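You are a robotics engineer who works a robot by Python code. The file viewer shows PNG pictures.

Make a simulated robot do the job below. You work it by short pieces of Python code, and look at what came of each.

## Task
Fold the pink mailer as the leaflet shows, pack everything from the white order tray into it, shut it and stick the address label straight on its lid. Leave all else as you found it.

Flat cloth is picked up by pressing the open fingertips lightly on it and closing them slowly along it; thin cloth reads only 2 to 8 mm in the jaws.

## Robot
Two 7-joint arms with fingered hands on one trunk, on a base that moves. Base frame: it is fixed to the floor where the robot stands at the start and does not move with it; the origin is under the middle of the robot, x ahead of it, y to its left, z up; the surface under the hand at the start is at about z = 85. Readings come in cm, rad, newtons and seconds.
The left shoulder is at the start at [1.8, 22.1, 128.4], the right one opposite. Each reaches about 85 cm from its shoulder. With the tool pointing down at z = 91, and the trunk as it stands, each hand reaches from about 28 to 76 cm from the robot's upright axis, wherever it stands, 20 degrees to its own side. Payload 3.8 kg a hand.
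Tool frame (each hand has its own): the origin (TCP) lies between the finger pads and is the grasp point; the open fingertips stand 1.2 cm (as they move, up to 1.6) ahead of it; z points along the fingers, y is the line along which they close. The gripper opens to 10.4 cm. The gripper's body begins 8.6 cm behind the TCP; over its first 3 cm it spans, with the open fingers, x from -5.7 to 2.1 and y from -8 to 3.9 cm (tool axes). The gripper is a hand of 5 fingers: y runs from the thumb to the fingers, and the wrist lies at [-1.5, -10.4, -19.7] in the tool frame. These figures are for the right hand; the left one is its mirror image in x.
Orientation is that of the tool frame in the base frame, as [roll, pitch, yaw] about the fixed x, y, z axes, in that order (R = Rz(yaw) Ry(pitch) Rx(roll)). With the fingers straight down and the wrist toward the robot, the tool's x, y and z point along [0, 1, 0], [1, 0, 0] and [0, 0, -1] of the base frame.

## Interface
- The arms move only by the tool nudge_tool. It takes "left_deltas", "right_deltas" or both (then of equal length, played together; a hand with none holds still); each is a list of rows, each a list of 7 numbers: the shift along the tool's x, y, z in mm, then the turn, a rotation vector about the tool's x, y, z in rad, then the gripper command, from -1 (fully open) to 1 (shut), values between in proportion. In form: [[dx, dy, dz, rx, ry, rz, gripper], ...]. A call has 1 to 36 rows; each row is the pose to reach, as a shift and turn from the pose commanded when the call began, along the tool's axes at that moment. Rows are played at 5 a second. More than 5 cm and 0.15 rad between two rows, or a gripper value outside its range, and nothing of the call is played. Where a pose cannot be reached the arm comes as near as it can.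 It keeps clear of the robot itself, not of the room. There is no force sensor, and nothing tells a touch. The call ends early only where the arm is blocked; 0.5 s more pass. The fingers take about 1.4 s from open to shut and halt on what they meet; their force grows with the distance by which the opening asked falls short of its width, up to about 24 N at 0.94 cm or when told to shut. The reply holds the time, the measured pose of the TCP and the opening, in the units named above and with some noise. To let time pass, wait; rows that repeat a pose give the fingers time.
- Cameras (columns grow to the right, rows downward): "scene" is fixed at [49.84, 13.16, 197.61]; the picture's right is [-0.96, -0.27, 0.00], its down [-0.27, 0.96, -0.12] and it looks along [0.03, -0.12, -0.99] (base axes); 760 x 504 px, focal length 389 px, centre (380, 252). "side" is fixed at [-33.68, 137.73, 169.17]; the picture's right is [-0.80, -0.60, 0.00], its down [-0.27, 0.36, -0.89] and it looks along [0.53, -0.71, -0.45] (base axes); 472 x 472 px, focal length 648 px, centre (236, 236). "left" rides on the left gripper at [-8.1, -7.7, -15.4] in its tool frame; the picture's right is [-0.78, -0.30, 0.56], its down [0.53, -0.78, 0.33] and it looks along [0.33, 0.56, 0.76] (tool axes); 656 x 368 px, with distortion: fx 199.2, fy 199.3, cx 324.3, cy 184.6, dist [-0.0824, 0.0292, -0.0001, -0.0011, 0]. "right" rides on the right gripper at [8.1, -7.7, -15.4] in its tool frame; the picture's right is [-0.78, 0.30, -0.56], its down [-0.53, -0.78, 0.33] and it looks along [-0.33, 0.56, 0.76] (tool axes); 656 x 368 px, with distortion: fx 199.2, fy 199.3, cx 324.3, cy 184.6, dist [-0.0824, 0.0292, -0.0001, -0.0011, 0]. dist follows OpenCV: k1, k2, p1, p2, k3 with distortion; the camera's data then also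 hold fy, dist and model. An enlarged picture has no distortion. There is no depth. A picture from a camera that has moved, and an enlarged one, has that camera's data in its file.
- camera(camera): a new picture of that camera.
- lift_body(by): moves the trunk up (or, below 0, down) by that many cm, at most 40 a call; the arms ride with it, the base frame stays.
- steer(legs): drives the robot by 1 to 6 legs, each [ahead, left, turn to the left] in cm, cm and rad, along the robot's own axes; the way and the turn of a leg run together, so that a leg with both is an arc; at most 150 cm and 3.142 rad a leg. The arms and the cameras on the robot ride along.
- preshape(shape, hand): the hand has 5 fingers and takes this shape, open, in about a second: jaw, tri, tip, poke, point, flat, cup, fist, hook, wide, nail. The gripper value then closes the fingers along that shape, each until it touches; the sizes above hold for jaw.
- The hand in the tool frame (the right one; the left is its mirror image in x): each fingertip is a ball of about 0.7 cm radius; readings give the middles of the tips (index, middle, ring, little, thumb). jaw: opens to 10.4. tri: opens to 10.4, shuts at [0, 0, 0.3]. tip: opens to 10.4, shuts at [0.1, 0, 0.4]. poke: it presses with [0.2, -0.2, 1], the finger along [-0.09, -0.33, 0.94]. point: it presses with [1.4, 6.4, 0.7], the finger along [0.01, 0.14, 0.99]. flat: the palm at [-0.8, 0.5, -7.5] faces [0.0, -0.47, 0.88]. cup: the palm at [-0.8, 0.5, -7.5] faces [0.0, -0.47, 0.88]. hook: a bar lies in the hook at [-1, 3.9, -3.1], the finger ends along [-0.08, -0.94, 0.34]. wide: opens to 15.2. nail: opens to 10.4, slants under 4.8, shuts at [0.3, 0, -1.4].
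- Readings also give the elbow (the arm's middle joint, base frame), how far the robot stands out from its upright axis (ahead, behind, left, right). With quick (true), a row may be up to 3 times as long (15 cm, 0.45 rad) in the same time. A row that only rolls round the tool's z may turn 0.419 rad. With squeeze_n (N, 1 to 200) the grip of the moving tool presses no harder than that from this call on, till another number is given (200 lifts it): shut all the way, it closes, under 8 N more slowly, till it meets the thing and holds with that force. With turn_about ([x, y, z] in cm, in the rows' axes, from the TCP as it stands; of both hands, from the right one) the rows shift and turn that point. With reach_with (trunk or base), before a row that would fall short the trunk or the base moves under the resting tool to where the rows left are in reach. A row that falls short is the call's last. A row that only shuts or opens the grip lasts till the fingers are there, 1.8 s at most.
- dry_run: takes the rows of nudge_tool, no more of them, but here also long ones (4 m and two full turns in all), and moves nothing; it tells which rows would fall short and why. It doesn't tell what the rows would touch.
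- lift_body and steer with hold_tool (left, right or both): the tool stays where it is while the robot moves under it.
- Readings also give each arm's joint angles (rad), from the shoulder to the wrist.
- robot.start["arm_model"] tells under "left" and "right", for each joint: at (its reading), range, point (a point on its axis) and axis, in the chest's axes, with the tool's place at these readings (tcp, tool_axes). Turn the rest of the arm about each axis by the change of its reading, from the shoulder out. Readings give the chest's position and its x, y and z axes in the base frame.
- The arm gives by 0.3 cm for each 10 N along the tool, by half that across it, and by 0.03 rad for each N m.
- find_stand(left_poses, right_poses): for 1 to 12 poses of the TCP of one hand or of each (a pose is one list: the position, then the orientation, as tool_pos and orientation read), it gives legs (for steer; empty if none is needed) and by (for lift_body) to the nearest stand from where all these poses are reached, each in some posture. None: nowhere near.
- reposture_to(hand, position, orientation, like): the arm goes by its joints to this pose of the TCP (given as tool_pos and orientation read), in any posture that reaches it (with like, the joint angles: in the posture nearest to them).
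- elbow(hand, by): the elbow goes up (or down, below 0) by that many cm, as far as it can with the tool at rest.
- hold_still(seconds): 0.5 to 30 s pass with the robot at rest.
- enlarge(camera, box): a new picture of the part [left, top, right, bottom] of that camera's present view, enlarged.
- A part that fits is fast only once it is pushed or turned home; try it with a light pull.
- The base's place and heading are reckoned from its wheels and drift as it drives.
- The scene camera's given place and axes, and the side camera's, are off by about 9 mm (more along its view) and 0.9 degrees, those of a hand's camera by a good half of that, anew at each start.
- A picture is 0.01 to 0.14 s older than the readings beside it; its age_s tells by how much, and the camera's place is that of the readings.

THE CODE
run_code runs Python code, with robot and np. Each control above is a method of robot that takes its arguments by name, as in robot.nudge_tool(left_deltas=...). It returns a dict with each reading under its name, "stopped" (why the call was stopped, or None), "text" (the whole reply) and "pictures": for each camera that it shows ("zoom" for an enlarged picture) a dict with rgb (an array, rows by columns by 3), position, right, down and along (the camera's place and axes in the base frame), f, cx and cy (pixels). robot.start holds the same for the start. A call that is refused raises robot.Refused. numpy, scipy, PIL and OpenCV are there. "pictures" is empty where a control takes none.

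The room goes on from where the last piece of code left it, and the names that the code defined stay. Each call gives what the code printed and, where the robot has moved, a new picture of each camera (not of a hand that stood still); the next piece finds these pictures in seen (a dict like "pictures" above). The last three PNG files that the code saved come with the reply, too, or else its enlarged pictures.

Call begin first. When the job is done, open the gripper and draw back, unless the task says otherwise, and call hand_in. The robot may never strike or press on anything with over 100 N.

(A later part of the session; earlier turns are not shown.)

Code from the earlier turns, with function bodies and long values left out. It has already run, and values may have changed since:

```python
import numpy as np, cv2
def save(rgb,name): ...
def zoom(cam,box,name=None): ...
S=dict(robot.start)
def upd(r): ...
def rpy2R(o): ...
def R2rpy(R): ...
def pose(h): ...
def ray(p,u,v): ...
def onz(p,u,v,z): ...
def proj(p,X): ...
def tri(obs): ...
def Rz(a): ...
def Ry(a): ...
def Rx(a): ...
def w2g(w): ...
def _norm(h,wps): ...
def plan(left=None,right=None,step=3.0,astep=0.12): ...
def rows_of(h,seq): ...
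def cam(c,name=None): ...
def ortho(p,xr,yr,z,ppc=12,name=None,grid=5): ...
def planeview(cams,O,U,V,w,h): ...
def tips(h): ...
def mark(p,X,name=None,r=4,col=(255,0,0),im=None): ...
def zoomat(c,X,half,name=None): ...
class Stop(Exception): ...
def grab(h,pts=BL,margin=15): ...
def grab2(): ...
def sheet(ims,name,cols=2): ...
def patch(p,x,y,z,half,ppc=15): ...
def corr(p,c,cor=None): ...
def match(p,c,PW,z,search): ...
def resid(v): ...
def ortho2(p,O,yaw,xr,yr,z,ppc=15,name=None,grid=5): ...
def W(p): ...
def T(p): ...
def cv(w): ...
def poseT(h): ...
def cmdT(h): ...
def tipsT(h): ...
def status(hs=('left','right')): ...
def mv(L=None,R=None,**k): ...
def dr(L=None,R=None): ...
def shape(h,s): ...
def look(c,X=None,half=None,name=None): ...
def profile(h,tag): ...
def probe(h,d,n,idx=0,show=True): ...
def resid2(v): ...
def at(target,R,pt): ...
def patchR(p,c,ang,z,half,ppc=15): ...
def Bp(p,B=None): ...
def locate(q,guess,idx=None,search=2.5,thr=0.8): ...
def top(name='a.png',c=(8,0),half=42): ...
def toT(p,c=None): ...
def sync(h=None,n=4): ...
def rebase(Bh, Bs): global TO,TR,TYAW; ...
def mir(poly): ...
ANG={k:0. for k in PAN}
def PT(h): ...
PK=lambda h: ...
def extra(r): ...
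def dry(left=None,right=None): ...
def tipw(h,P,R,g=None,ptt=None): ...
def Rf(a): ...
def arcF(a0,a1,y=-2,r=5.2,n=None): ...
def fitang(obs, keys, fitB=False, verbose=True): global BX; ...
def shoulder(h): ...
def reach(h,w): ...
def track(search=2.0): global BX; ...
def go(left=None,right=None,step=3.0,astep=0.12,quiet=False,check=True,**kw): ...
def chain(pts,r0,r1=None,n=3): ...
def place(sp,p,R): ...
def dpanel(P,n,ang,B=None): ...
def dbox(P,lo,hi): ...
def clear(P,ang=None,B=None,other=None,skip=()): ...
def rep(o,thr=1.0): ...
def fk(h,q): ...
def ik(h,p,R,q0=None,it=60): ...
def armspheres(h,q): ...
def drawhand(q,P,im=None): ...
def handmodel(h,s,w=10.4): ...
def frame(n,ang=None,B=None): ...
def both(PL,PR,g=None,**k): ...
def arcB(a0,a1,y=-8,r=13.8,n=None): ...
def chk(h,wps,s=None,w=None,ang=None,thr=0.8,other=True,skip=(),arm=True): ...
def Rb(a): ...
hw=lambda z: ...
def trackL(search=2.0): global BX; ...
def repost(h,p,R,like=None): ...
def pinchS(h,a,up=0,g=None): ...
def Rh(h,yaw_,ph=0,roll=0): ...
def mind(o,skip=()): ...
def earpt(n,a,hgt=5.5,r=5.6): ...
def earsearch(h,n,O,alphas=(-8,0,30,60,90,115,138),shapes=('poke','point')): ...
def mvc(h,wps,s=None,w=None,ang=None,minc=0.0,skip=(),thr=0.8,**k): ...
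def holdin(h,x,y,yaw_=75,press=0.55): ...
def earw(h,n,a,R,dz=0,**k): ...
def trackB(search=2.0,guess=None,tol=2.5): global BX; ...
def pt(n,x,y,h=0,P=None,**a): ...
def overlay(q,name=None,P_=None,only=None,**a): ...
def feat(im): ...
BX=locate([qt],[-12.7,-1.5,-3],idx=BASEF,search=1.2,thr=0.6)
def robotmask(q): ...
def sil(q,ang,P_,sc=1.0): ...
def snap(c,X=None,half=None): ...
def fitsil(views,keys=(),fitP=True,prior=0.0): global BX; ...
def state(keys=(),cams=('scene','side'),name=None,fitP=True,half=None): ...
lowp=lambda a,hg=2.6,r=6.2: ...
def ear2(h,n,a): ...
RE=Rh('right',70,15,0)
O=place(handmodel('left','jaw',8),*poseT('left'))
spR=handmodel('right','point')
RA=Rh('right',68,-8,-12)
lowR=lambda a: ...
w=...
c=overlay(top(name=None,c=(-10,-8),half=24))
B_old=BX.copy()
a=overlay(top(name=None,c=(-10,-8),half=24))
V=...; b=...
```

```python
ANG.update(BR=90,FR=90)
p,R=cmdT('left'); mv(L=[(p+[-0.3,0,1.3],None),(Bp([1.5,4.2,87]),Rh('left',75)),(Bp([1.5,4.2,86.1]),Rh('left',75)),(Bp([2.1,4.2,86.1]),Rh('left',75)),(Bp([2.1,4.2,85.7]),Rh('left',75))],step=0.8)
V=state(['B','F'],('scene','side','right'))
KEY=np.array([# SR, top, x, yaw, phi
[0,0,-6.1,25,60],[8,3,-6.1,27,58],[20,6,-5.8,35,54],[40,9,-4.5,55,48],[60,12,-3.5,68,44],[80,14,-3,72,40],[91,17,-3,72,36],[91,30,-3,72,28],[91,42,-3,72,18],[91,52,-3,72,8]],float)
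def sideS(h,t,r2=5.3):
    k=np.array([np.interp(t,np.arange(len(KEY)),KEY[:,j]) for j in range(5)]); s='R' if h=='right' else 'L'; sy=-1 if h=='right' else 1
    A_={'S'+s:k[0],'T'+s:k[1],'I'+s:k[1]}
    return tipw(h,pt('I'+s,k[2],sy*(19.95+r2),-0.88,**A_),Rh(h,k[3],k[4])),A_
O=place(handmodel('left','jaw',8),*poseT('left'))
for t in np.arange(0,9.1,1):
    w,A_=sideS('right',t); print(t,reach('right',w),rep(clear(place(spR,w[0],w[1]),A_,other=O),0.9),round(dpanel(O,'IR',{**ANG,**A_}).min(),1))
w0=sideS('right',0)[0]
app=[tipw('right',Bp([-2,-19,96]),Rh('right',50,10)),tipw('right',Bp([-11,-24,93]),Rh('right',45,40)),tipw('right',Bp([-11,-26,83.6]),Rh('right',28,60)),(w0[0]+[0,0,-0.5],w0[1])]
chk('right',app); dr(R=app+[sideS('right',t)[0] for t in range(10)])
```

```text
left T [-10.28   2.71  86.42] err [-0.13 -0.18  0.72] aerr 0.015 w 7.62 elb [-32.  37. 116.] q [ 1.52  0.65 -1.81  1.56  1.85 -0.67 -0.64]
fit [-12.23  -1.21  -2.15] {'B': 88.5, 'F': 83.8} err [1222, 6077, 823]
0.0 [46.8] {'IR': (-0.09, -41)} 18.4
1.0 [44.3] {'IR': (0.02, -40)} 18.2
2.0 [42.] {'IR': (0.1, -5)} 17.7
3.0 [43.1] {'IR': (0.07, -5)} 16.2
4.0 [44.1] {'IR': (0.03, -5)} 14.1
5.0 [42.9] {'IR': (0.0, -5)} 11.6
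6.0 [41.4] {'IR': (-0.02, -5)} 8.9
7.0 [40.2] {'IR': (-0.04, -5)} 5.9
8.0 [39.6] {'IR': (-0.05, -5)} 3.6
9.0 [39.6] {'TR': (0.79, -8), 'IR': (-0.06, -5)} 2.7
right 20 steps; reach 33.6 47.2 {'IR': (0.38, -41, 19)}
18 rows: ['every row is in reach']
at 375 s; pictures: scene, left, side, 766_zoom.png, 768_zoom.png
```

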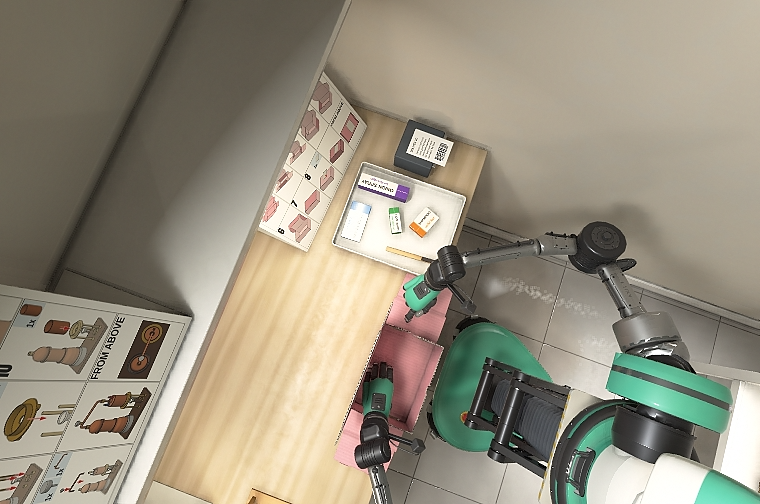

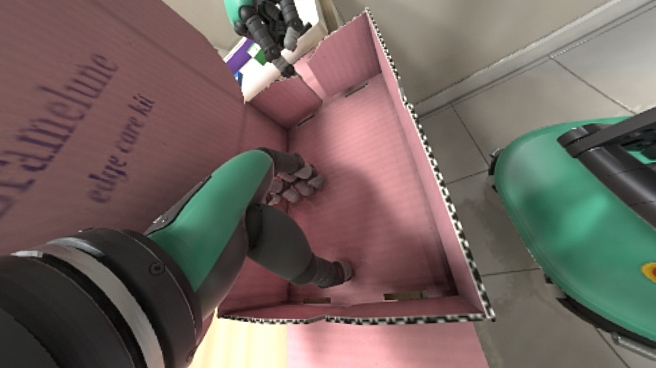

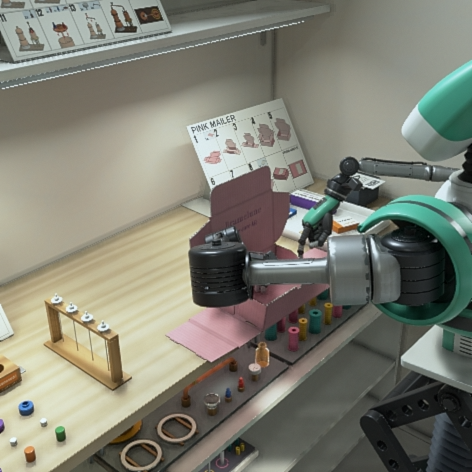

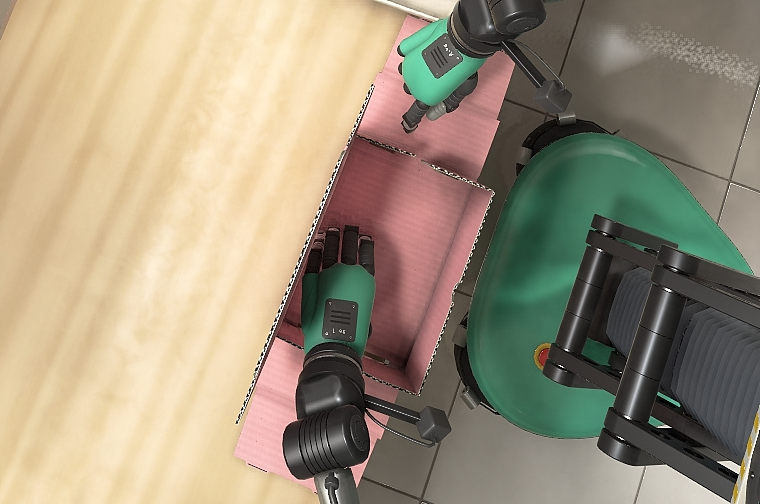

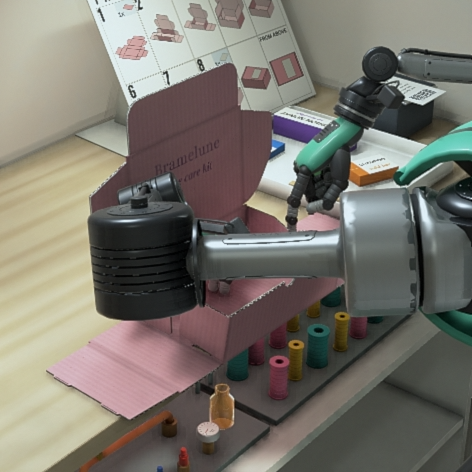

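```python
mv(R=app,step=2.5)
mv(R=[sideS('right',t)[0] for t in np.arange(0,4.01,0.5)],step=1.0); ANG.update(sideS('right',4)[1])
V=state(['SR','IR','B'],('scene','side','left','right')); sheet([overlay(q) for q in V],'a.png')
```

```text
right T [-21.43 -28.75  78.06] err [ 0.19 -0.07 -0.03] aerr 0.007 w 9.61 elb [-68. -26.  94.] q [-0.39  0.1   0.38  1.59  2.3  -0.95 -2.14]
right T [-16.98 -23.23  92.53] err [ 0.02 -0.2  -0.18] aerr 0.010 w 0.0 elb [-57. -44. 101.] q [-0.04  0.83  0.04  1.75  2.21 -1.08 -1.46]
fit [-12.    -1.56  -1.21] {'SR': 69.2, 'IR': -2.6, 'B': 86.0} err [1370, 7240, 1833, 1160]
at 384 s; pictures: scene, right, left, side, a.png
```

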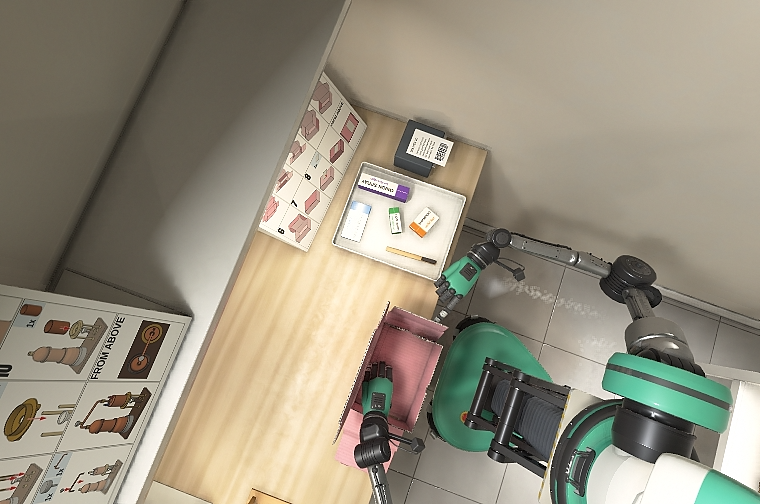

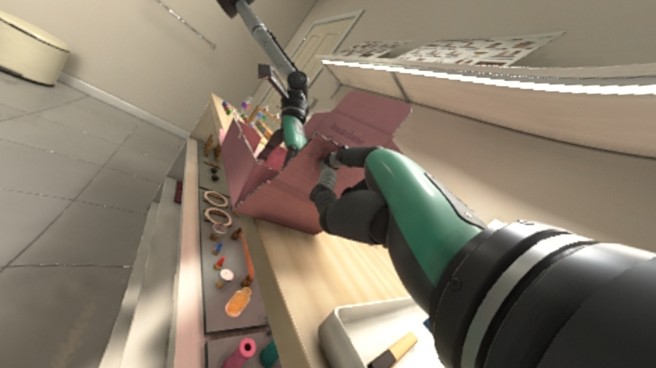

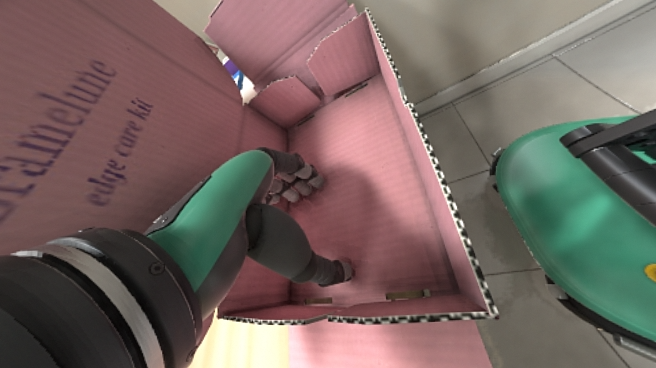

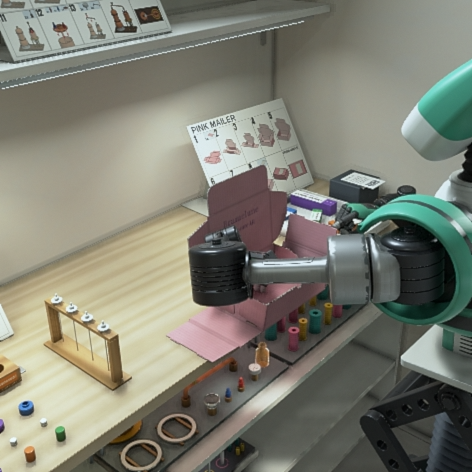

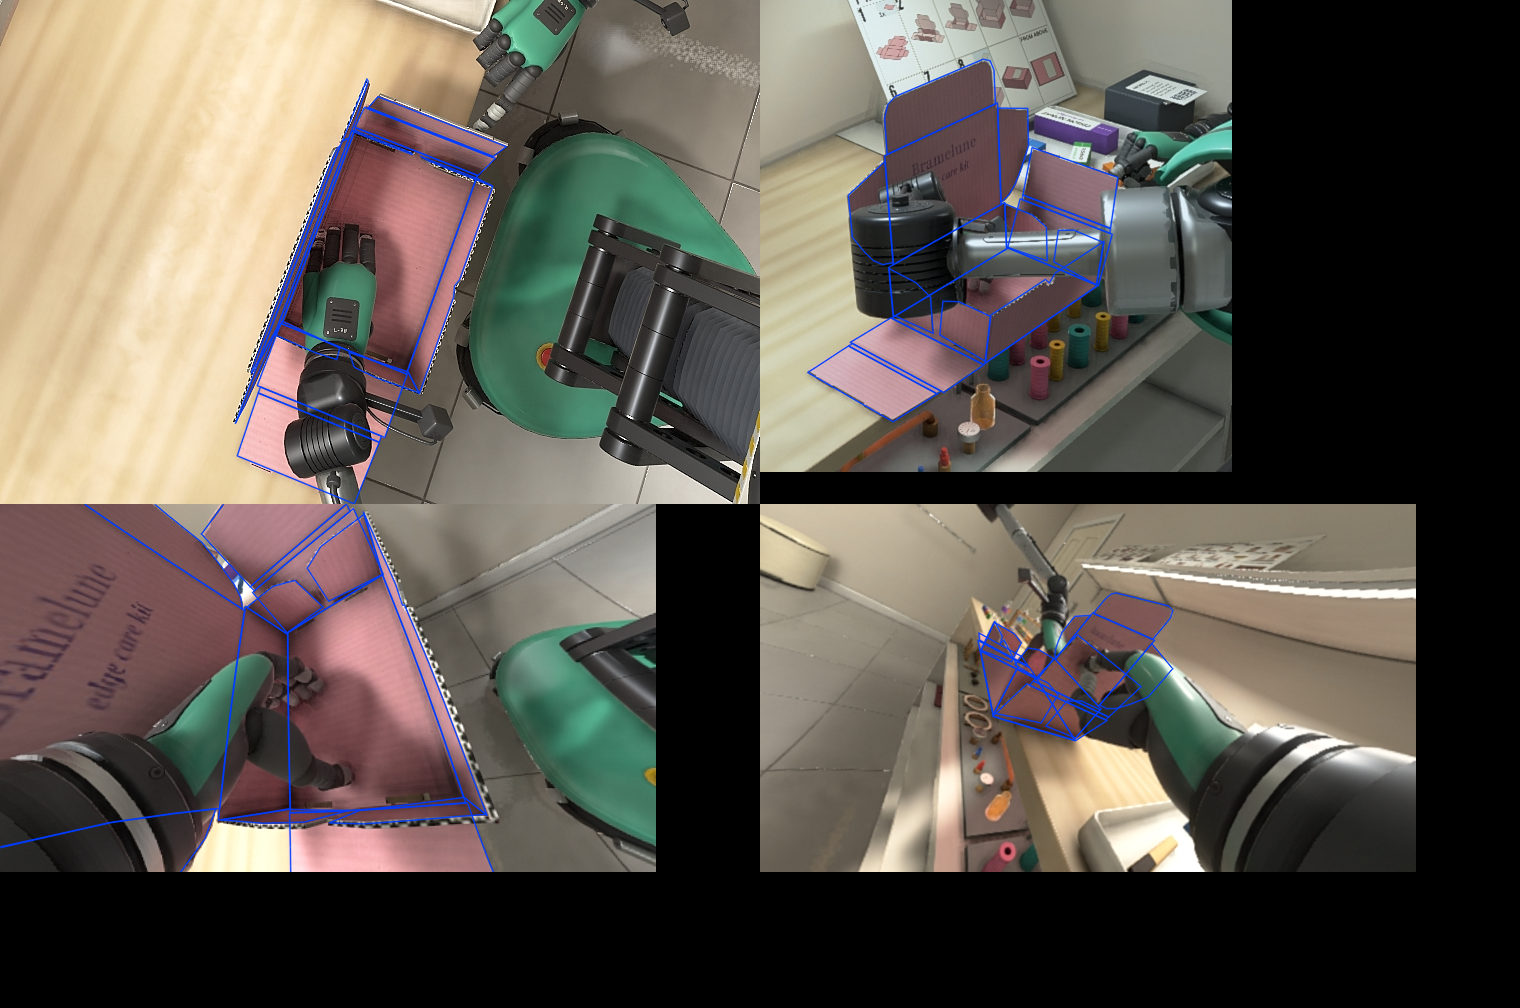

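```python
BX=np.array([-12.3,-1.25,-2.05]); ANG['B']=87.5
mv(R=[sideS('right',t)[0] for t in np.arange(4.5,7.01,0.5)],step=0.8); ANG.update(sideS('right',7)[1])
V=[snap('scene',Bp([0,-8,88]),26),snap('side',Bp([0,-8,92]),16),snap('left'),snap('right')]; sheet([overlay(q) for q in V],'a.png'); print(S['right_fingertips'][0]); status()
```

```text
right T [-16.21 -14.27  93.24] err [ 0.01 -0.11  0.02] aerr 0.007 w 9.6 elb [-51. -45. 103.] q [ 0.28  0.92 -0.34  1.93  1.83 -0.93 -1.01]
[1.33, 6.24, -0.01]
left T [-10.1    2.67  86.49] err [ 0.05 -0.22  0.79] aerr 0.014 w 8.02 elb [-31.  37. 116.] q [ 1.53  0.65 -1.81  1.55  1.85 -0.67 -0.64]
right T [-16.21 -14.27  93.24] err [ 0.01 -0.11  0.02] aerr 0.007 w 9.6 elb [-51. -45. 103.] q [ 0.28  0.92 -0.34  1.93  1.83 -0.93 -1.01]
at 387 s; pictures: scene, right, side, a.png
```

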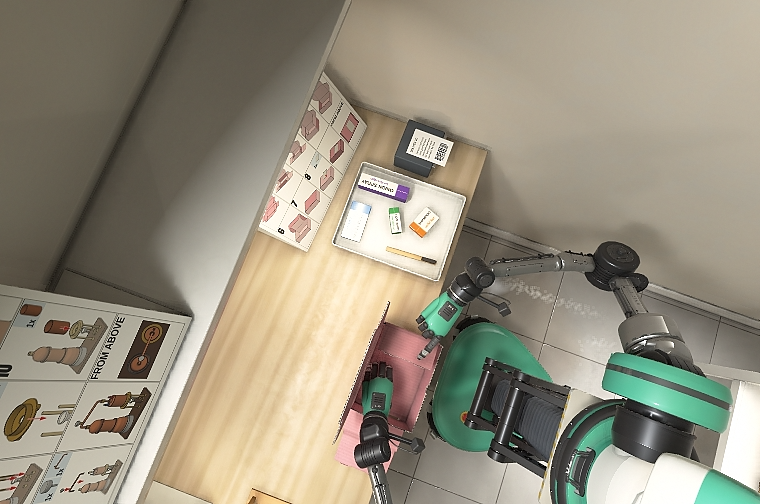

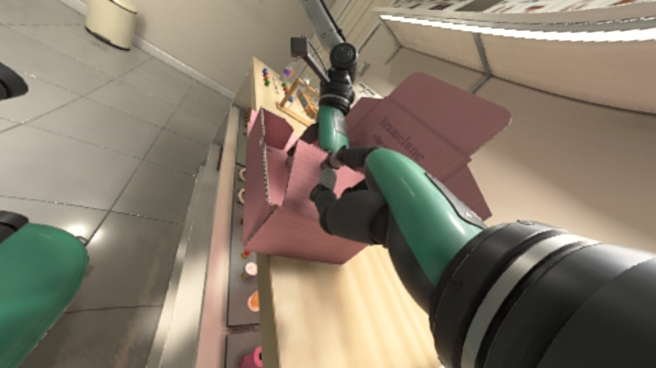

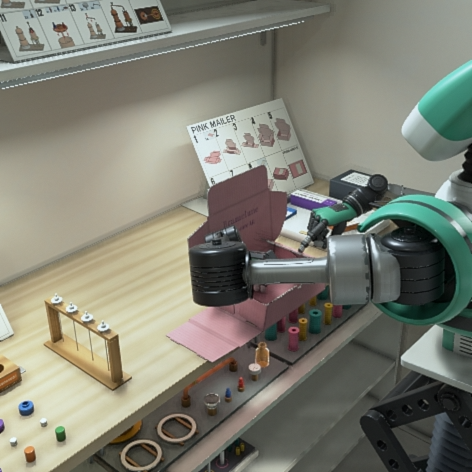

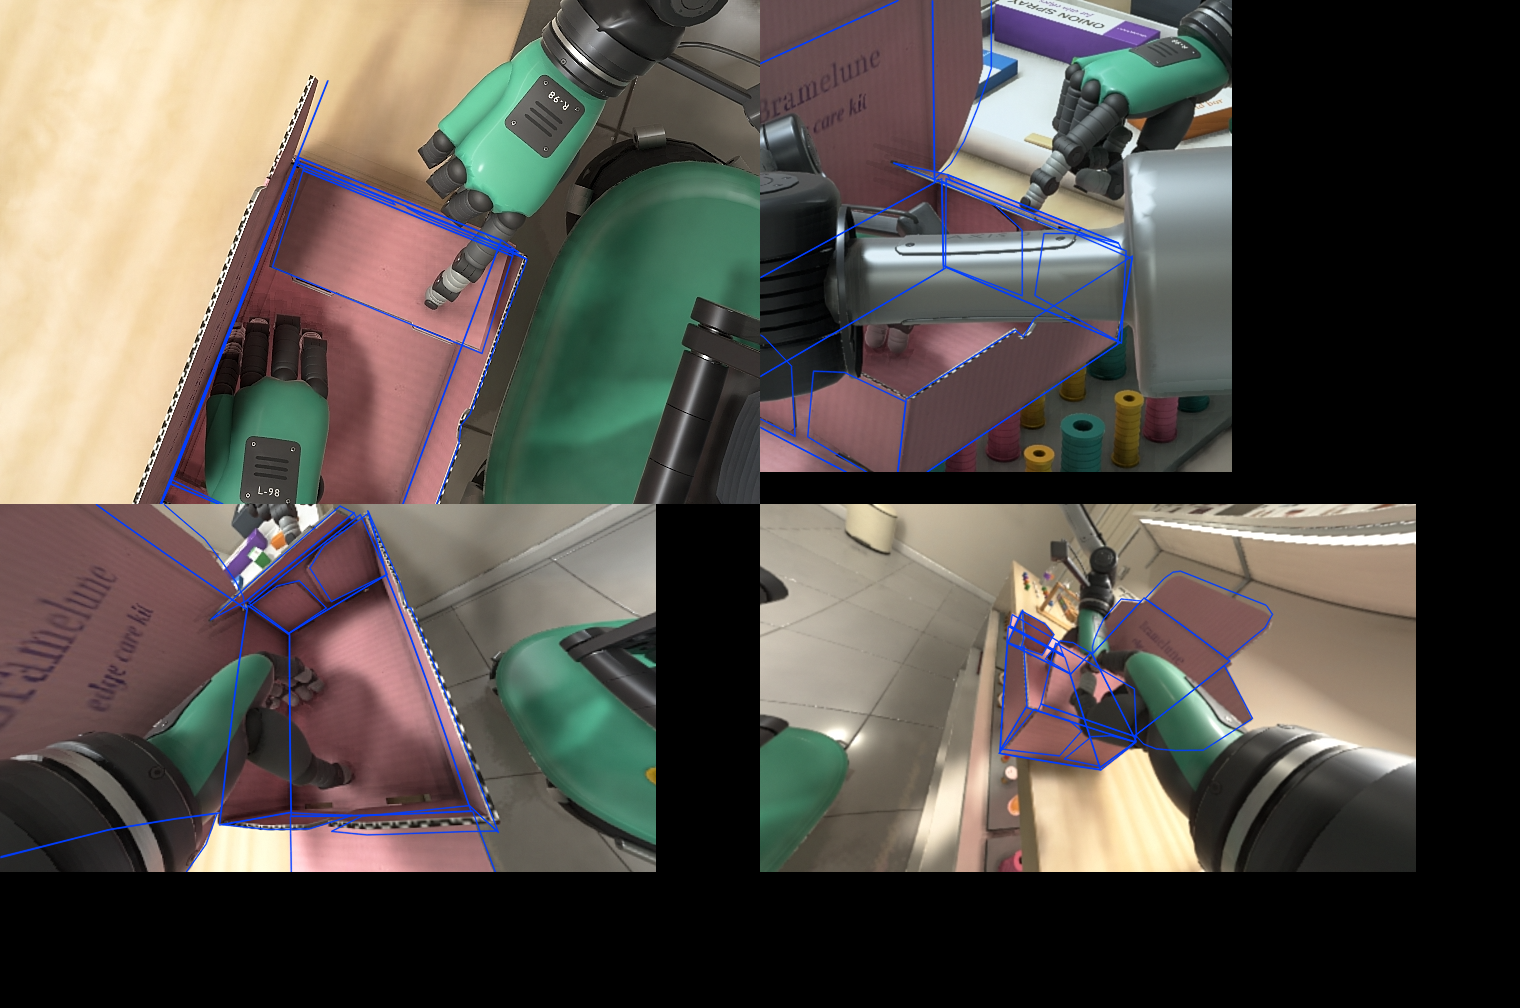

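```python
ANG['B']=85
mv(R=[sideS('right',t)[0] for t in np.arange(7.33,9.01,0.333)],step=0.8); ANG.update(sideS('right',9)[1])
V=[snap('scene',Bp([0,-8,88]),26),snap('side',Bp([0,-8,92]),16),snap('left'),snap('right',Bp([-2,-10,89]),14)]; sheet([overlay(q) for q in V],'a.png'); print(S['right_fingertips'][0]); status()
```

```text
right T [-16.53 -13.66  91.32] err [-0.11 -0.15  0.02] aerr 0.007 w 0.02 elb [-47. -45. 105.] q [ 0.56  0.92 -0.6   1.96  1.47 -1.09 -0.62]
[1.35, 6.29, 0.0]
left T [-10.3    2.8   86.41] err [-0.14 -0.1   0.71] aerr 0.013 w 7.97 elb [-32.  37. 117.] q [ 1.52  0.65 -1.81  1.55  1.85 -0.67 -0.63]
right T [-16.53 -13.66  91.32] err [-0.11 -0.15  0.02] aerr 0.007 w 0.02 elb [-47. -45. 105.] q [ 0.56  0.92 -0.6   1.96  1.47 -1.09 -0.62]
at 389 s; pictures: scene, right, side, a.png
```

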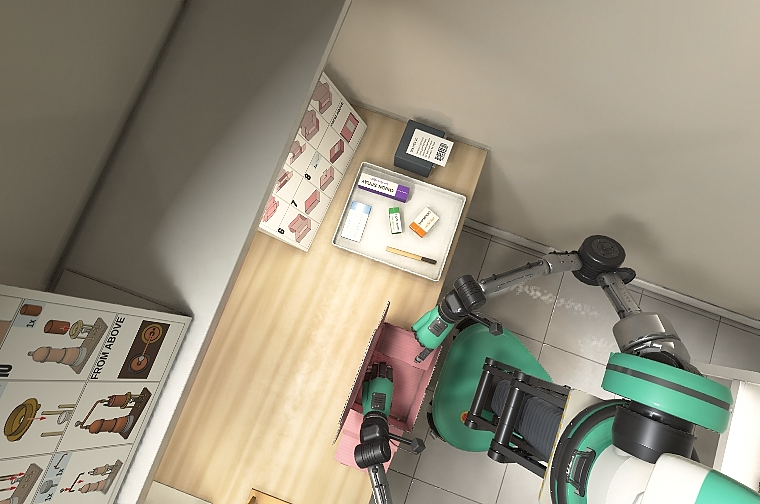

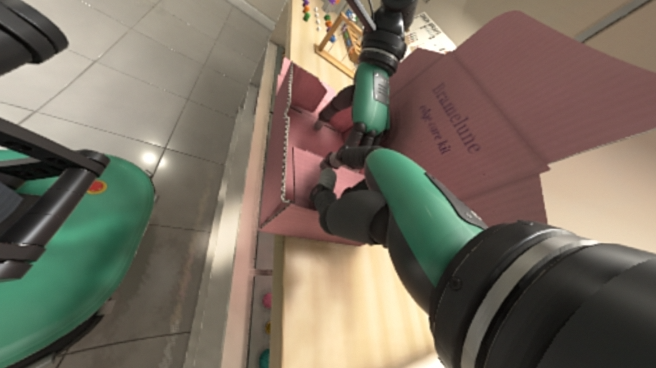

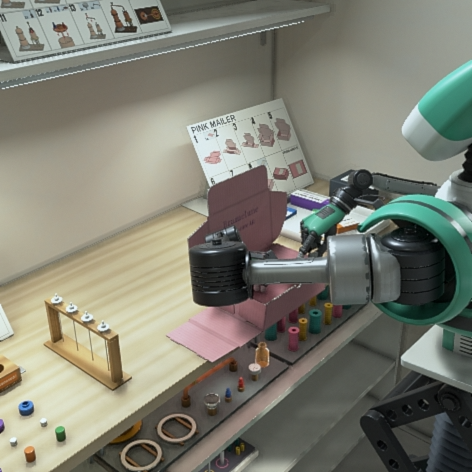

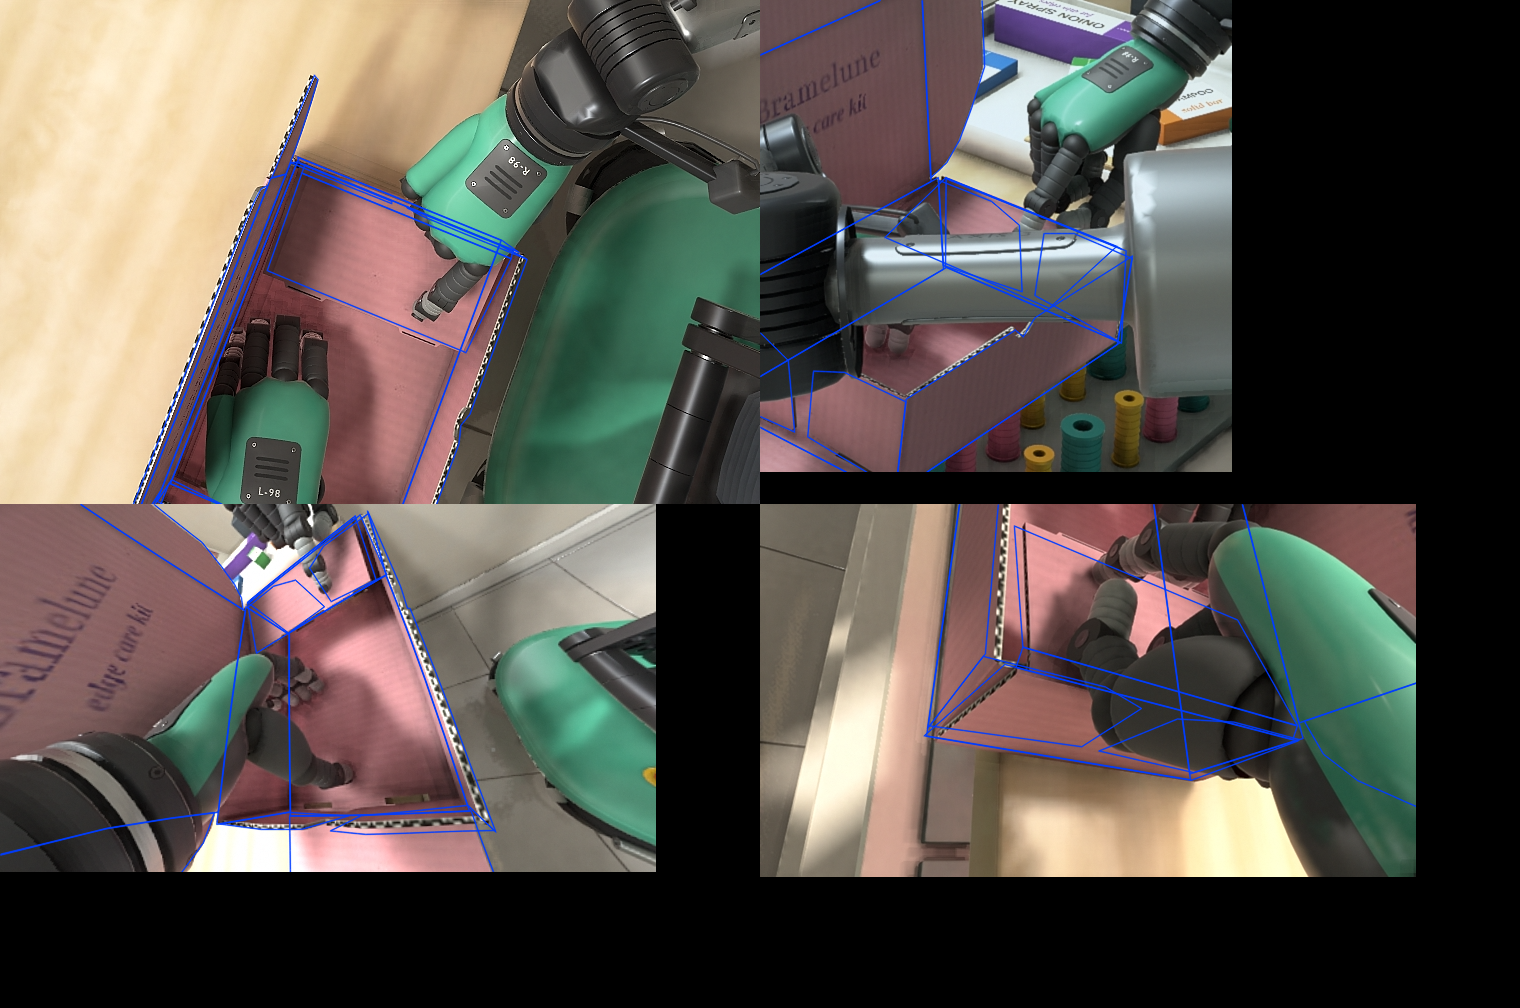

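```python
KEY=np.r_[KEY,[[91,58,-3,72,0],[91,64,-3,72,-7]]]
O=place(handmodel('left','jaw',8),*poseT('left'))
for t in(10,11):
    w,A_=sideS('right',t); print(t,reach('right',w),rep(clear(place(spR,w[0],w[1]),A_,other=O),1.5))
mv(R=[sideS('right',t)[0] for t in (9.5,10,10.5,11)],step=0.6); ANG.update(sideS('right',11)[1])
V=[snap('scene',Bp([0,-8,88]),26),snap('side',Bp([0,-8,92]),16),snap('left'),snap('right',Bp([-2,-10,89]),14)]; sheet([overlay(q) for q in V],'a.png'); print(S['right_fingertips'][0]); status()
```

```text
10 [40.] {'FR': (1.04, -8), 'SR': (0.89, -35), 'TR': (0.45, -35), 'IR': (-0.06, -5)}
11 [40.6] {'FR': (0.6, -8), 'SR': (0.36, -35), 'TR': (-0.02, -35), 'IR': (-0.06, -5)}
right T [-16.53 -14.16  90.73] err [-0.07 -0.   -0.  ] aerr 0.009 w 9.6 elb [-43. -43. 105.] q [ 0.75  0.83 -0.74  1.93  1.29 -1.33 -0.46]
[1.37, 6.32, -0.06]
left T [-10.19   2.92  86.42] err [-0.04  0.02  0.72] aerr 0.019 w 7.72 elb [-32.  37. 116.] q [ 1.52  0.65 -1.81  1.56  1.86 -0.67 -0.64]
right T [-16.53 -14.16  90.73] err [-0.07 -0.   -0.  ] aerr 0.009 w 9.6 elb [-43. -43. 105.] q [ 0.75  0.83 -0.74  1.93  1.29 -1.33 -0.46]
at 390 s; pictures: scene, right, side, a.png
```

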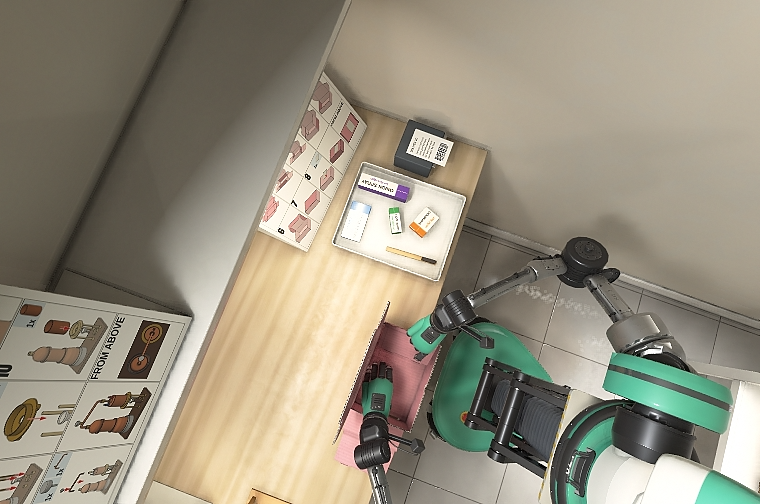

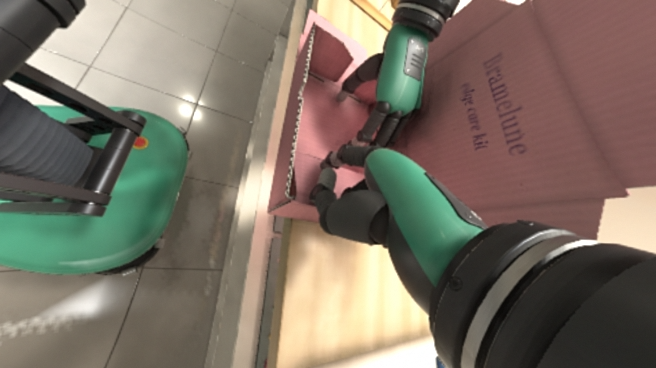

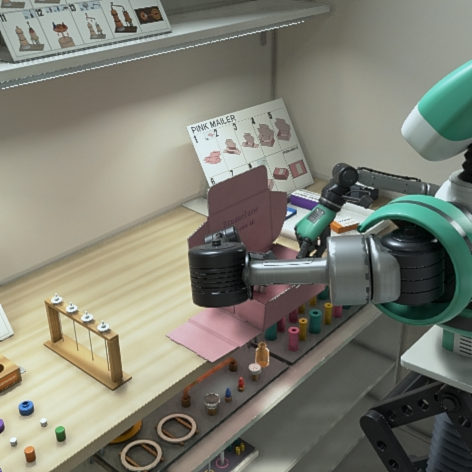

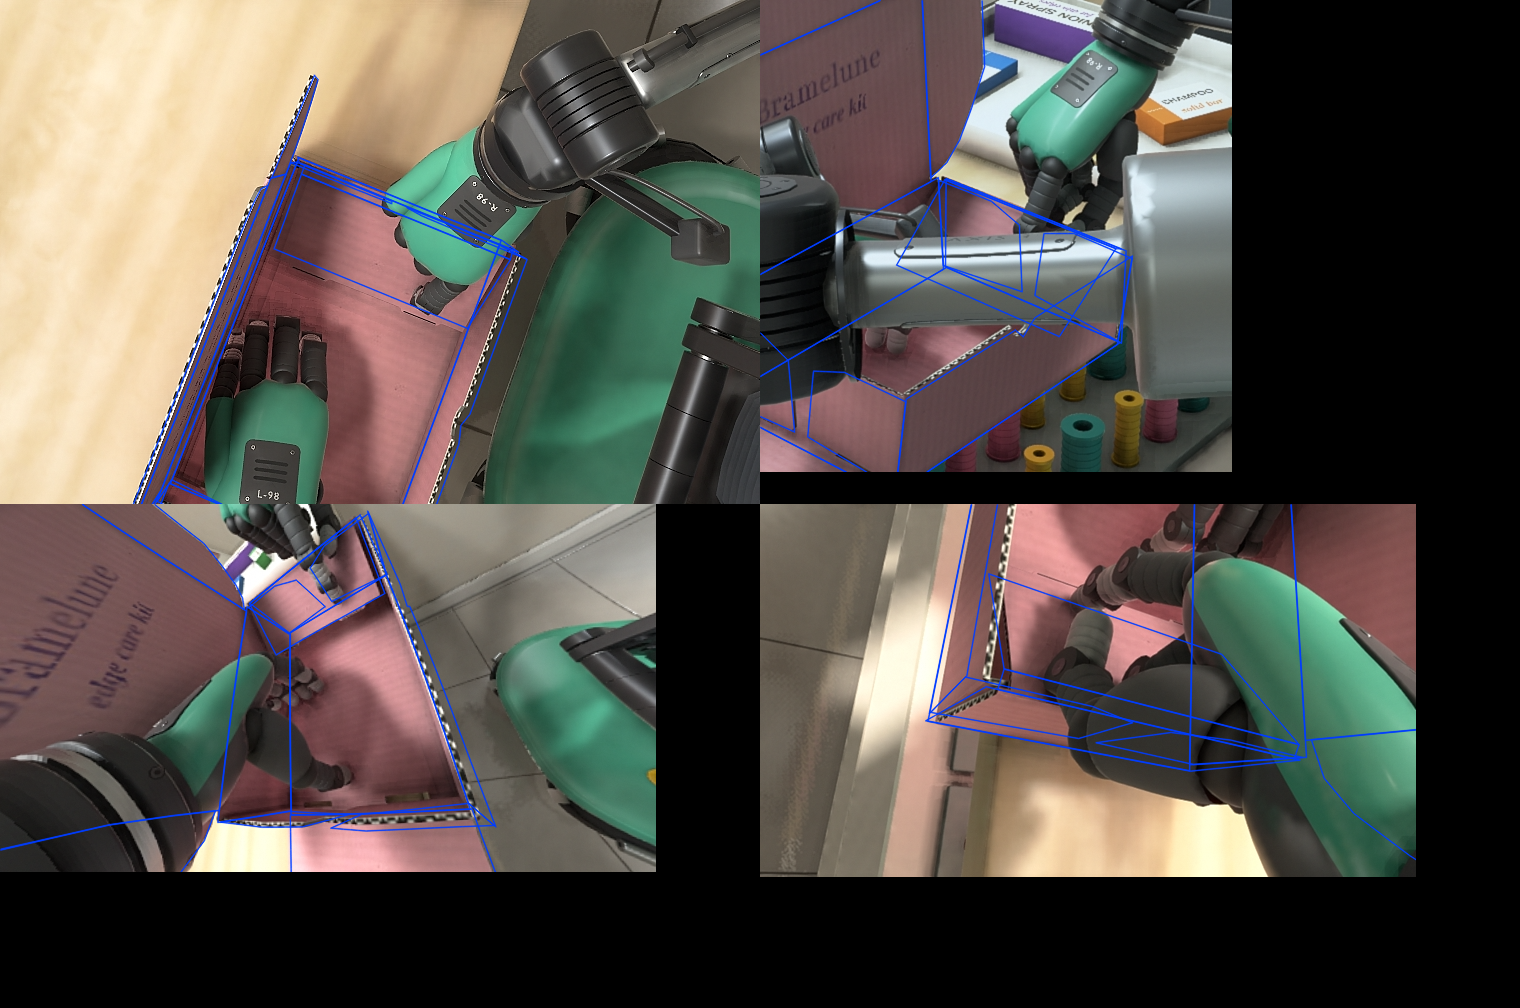

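```python
w=[sideS('right',t)[0] for t in (10,9,8,7.5,7)]
p7=pt('IR',-3,-25.25,-0.88,SR=91,TR=30,IR=30)
w+=[tipw('right',p7+[0,-1.5,1.5],Rh('right',72,30)),tipw('right',p7+[0,-4,3.2],Rh('right',72,32)),tipw('right',p7+[0,-8,4.5],Rh('right',72,32)),tipw('right',p7+[0,-14,6],Rh('right',72,32))]
mv(R=w,step=1.0); upd(robot.hold_still(seconds=1))
ANG.update(SR=65,TR=40,IR=30,F=86)
V=[snap('scene',Bp([0,-8,88]),30),snap('side',Bp([0,-8,92]),18),snap('left'),snap('right')]
fitsil(V,['SR','TR','IR'],fitP=False); sheet([overlay(q) for q in V],'a.png')
```

```text
right T [-16.12 -28.08  98.65] err [ 0.01 -0.14 -0.18] aerr 0.007 w 9.6 elb [-54. -48. 107.] q [ 0.13  1.09  0.01  1.73  2.22 -1.18 -1.28]
fit [-12.3   -1.25  -2.05] {'SR': 65.2, 'TR': 26.4, 'IR': 47.8} err [3691, 4123, 5672, 684]
at 397 s; pictures: scene, right, side, a.png
```

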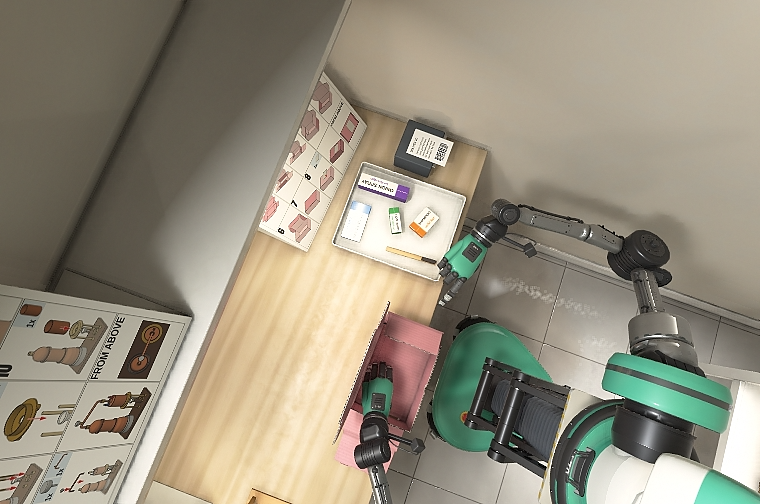

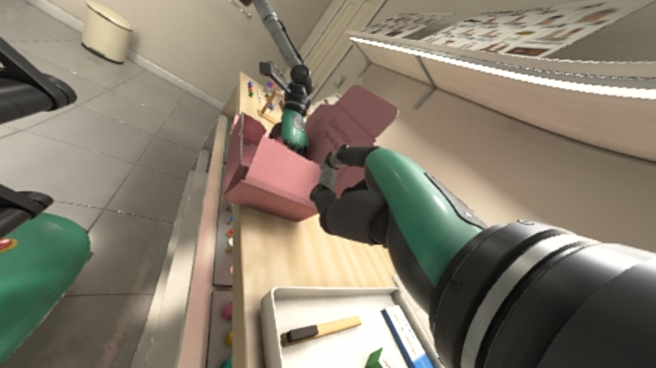

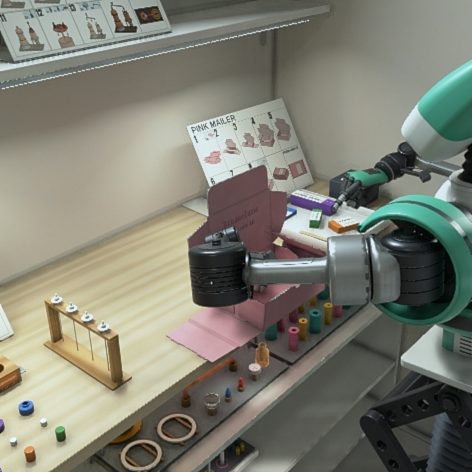

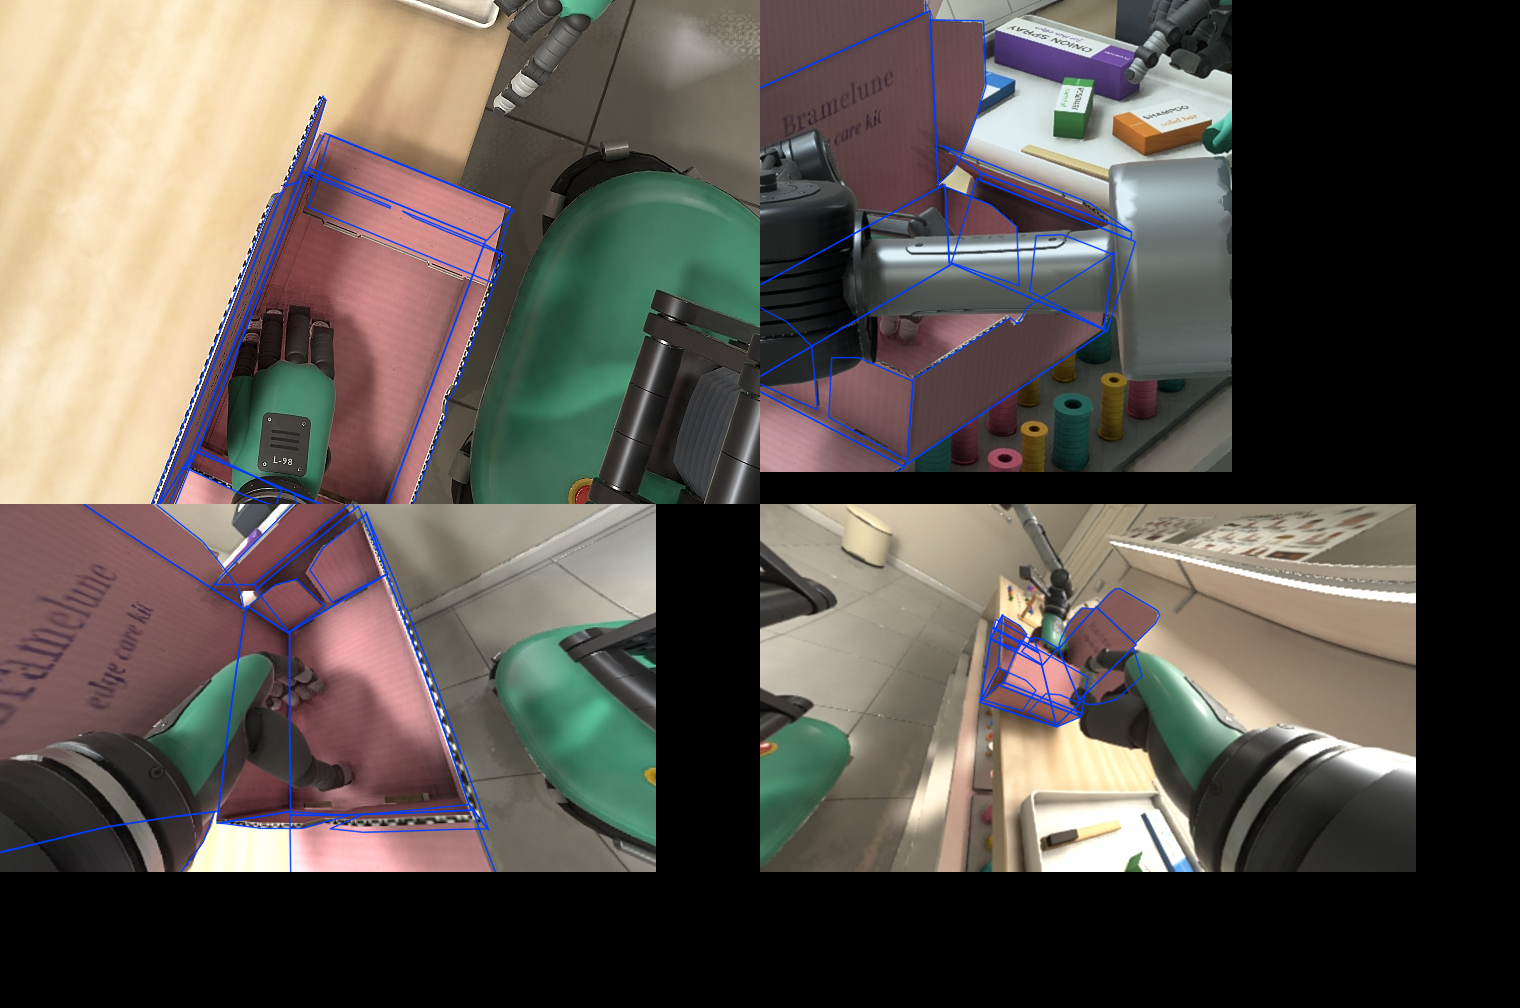

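```python
def jawpose(h,uz_t,uz_f,x=-1.3):
    sy=-1 if h=='right' else 1
    t=np.array(uz_t,float); f=np.array(uz_f,float); d=f-t; ph=np.degrees(np.arctan2(d[1],d[0])); w=np.linalg.norm(d)-1.47
    m=(t+f)/2; R=Rh(h,90,ph); P=Bp([x,sy*(11.95-m[0]),85.12+m[1]])-R[:,2]*0.3
    return (P,R,w2g(min(max(w,0),10.4))),w,ph
def innerpt(tau,r2,off=0.88,S_=90,split=0.55):
    a=np.radians(S_); b=a+np.radians(min(tau*split,90)); c=a+np.radians(tau); dv=lambda t:np.array([-np.cos(t),np.sin(t)])
    return 7.3*dv(a)+0.7*dv(b)+r2*dv(c)+off*np.array([-np.sin(c),-np.cos(c)])
def rollkeys(h):
    K=[]
    pol=lambda t,ph,d=11.87:(t,np.array(t)+d*np.array([np.cos(np.radians(ph)),np.sin(np.radians(ph))]))
    K.append((pol((-5.2,6.5),44),65,75)); K.append((pol((-4.0,4.6),45),65,75)); K.append((pol((-2.4,5.0),44,11),78,75)); K.append((pol((-0.9,5.3),42,9.6),90,75))
    for tau,st,r2 in((80,5.2,5.5),(95,5.0,5.5),(110,4.8,5.5),(125,4.4,5.4),(138,3.9,5.3),(150,3.4,5.2),(160,3.1,5.1),(170,2.9,5.0),(180,2.8,5.0)):
        K.append((((-0.88,st),innerpt(tau,r2)),90,tau))
    return K
def rollchk(h):
    s='R' if h=='right' else 'L'; oh='left' if h=='right' else 'right'; O=place(handmodel(oh,S[oh+'_shape'],S[oh+'_grip_width']),*poseT(oh)); out=[]
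    for (t,f),sr,tau in rollkeys(h):
        w,wd,ph=jawpose(h,t,f); out.append(w); tr_=min(tau*0.55,90)
        print(tau,'w %.1f ph %.0f'%(wd,ph),reach(h,w),rep(clear(place(handmodel(h,'jaw',min(wd,10.4)),w[0],w[1]),{'S'+s:sr,'T'+s:tr_,'I'+s:tau-tr_},other=O),0.9))
    return out
RK=rollchk('right'); shape('right','jaw')
app=[(RK[0][0]+[0,-3,4],RK[0][1]),RK[0]]
chk('right',app); dr(R=app+RK[1:])
```

```text
75 w 10.4 ph 44 [49.1] {}
75 w 10.4 ph 45 [49.7] {'IR': (0.6, -41)}
75 w 9.5 ph 44 [49.3] {'SR': (0.54, -1), 'IR': (0.77, -4)}
75 w 8.1 ph 42 [48.9] {'FR': (0.48, -1), 'SR': (0.13, -1)}
80 w 6.5 ph 34 [48.] {'FR': (0.45, -1), 'SR': (0.1, -1), 'IR': (-0.08, -4)}
95 w 6.2 ph 24 [47.] {'FR': (0.44, -1), 'SR': (0.09, -1), 'IR': (-0.07, -4)}
110 w 5.7 ph 14 [46.2] {'FR': (0.44, -1), 'SR': (0.09, -1), 'IR': (-0.07, -4)}
125 w 5.0 ph 7 [45.9] {'FR': (0.43, -1), 'SR': (0.08, -1), 'TR': (0.89, -9), 'IR': (-0.07, -4)}
138 w 4.3 ph 2 [45.9] {'FR': (0.43, -1), 'SR': (0.08, -1), 'TR': (0.87, -9), 'IR': (-0.06, -4)}
150 w 3.5 ph -1 [45.9] {'FR': (0.42, -1), 'SR': (0.07, -1), 'IR': (-0.05, -4)}
160 w 2.7 ph -4 [46.] {'FR': (0.42, -1), 'SR': (0.07, -1), 'IR': (-0.04, -4)}
170 w 1.9 ph -6 [46.] {'FR': (0.42, -1), 'SR': (0.07, -1), 'IR': (-0.03, -4)}
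180 w 1.0 ph -11 [46.] {'FR': (0.33, -5), 'BR': (0.5, -3), 'SR': (0.07, -1), 'IR': (-0.02, -4)}
right 9 steps; reach 45.2 49.1 {}
15 rows: ['every row is in reach']
at 398 s; pictures: scene, left, side
```

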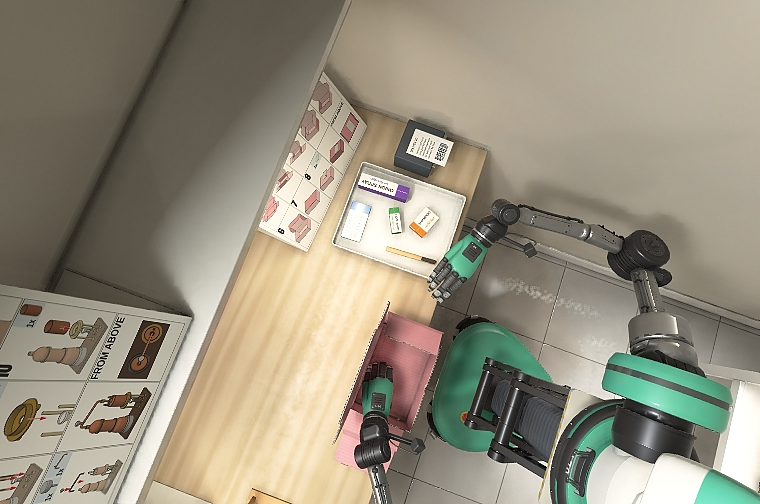

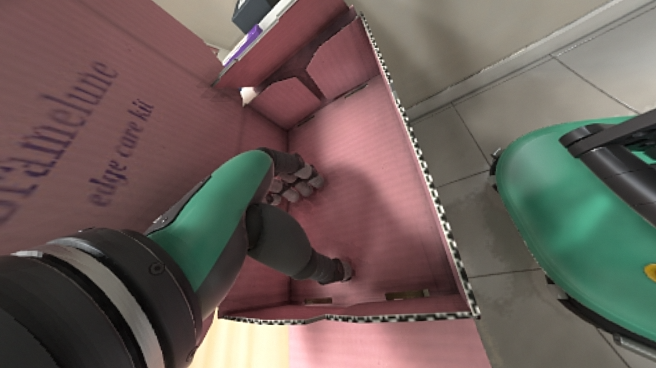

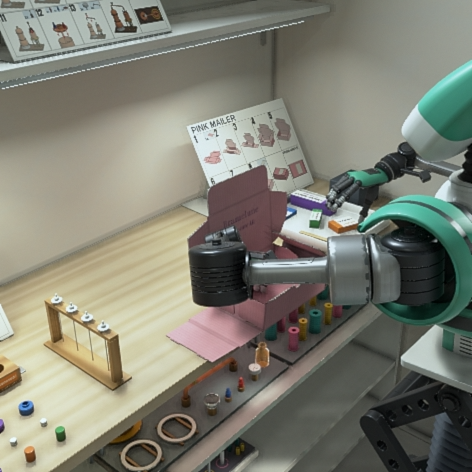

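```python
mv(R=app+RK[1:2],step=2,squeeze_n=22)
mv(R=RK[2:8],step=0.6,astep=0.06); ANG.update(SR=90,TR=70,IR=55,F=89)
print(S['right_fingertips'])
def four(X=None,name='a.png'):
    X=Bp([0,-8,88]) if X is None else X
    V=[snap('scene',X,24),snap('side',X+[0,0,3],16),snap('left'),snap('right')]; sheet([overlay(q) for q in V],name); return V
V=four()
```

```text
right T [-13.93 -13.25  93.96] err [ 0.1  -0.09 -0.17] aerr 0.007 w 10.42 elb [-46. -40. 100.] q [ 0.49  0.67 -0.38  1.48  2.15 -1.34 -1.44]
right T [-13.99 -10.96  90.23] err [-0.05 -0.13  0.02] aerr 0.010 w 5.08 elb [-41. -40. 104.] q [ 0.77  0.72 -0.73  1.68  1.57 -1.3  -0.96]
[[0.65, 3.35, 0.43], [-1.09, 3.34, 0.45], [-2.74, 3.28, 0.02], [-4.28, 3.46, -1.21], [-0.03, -3.25, 0.29]]
at 405 s; pictures: scene, right, side, a.png
```

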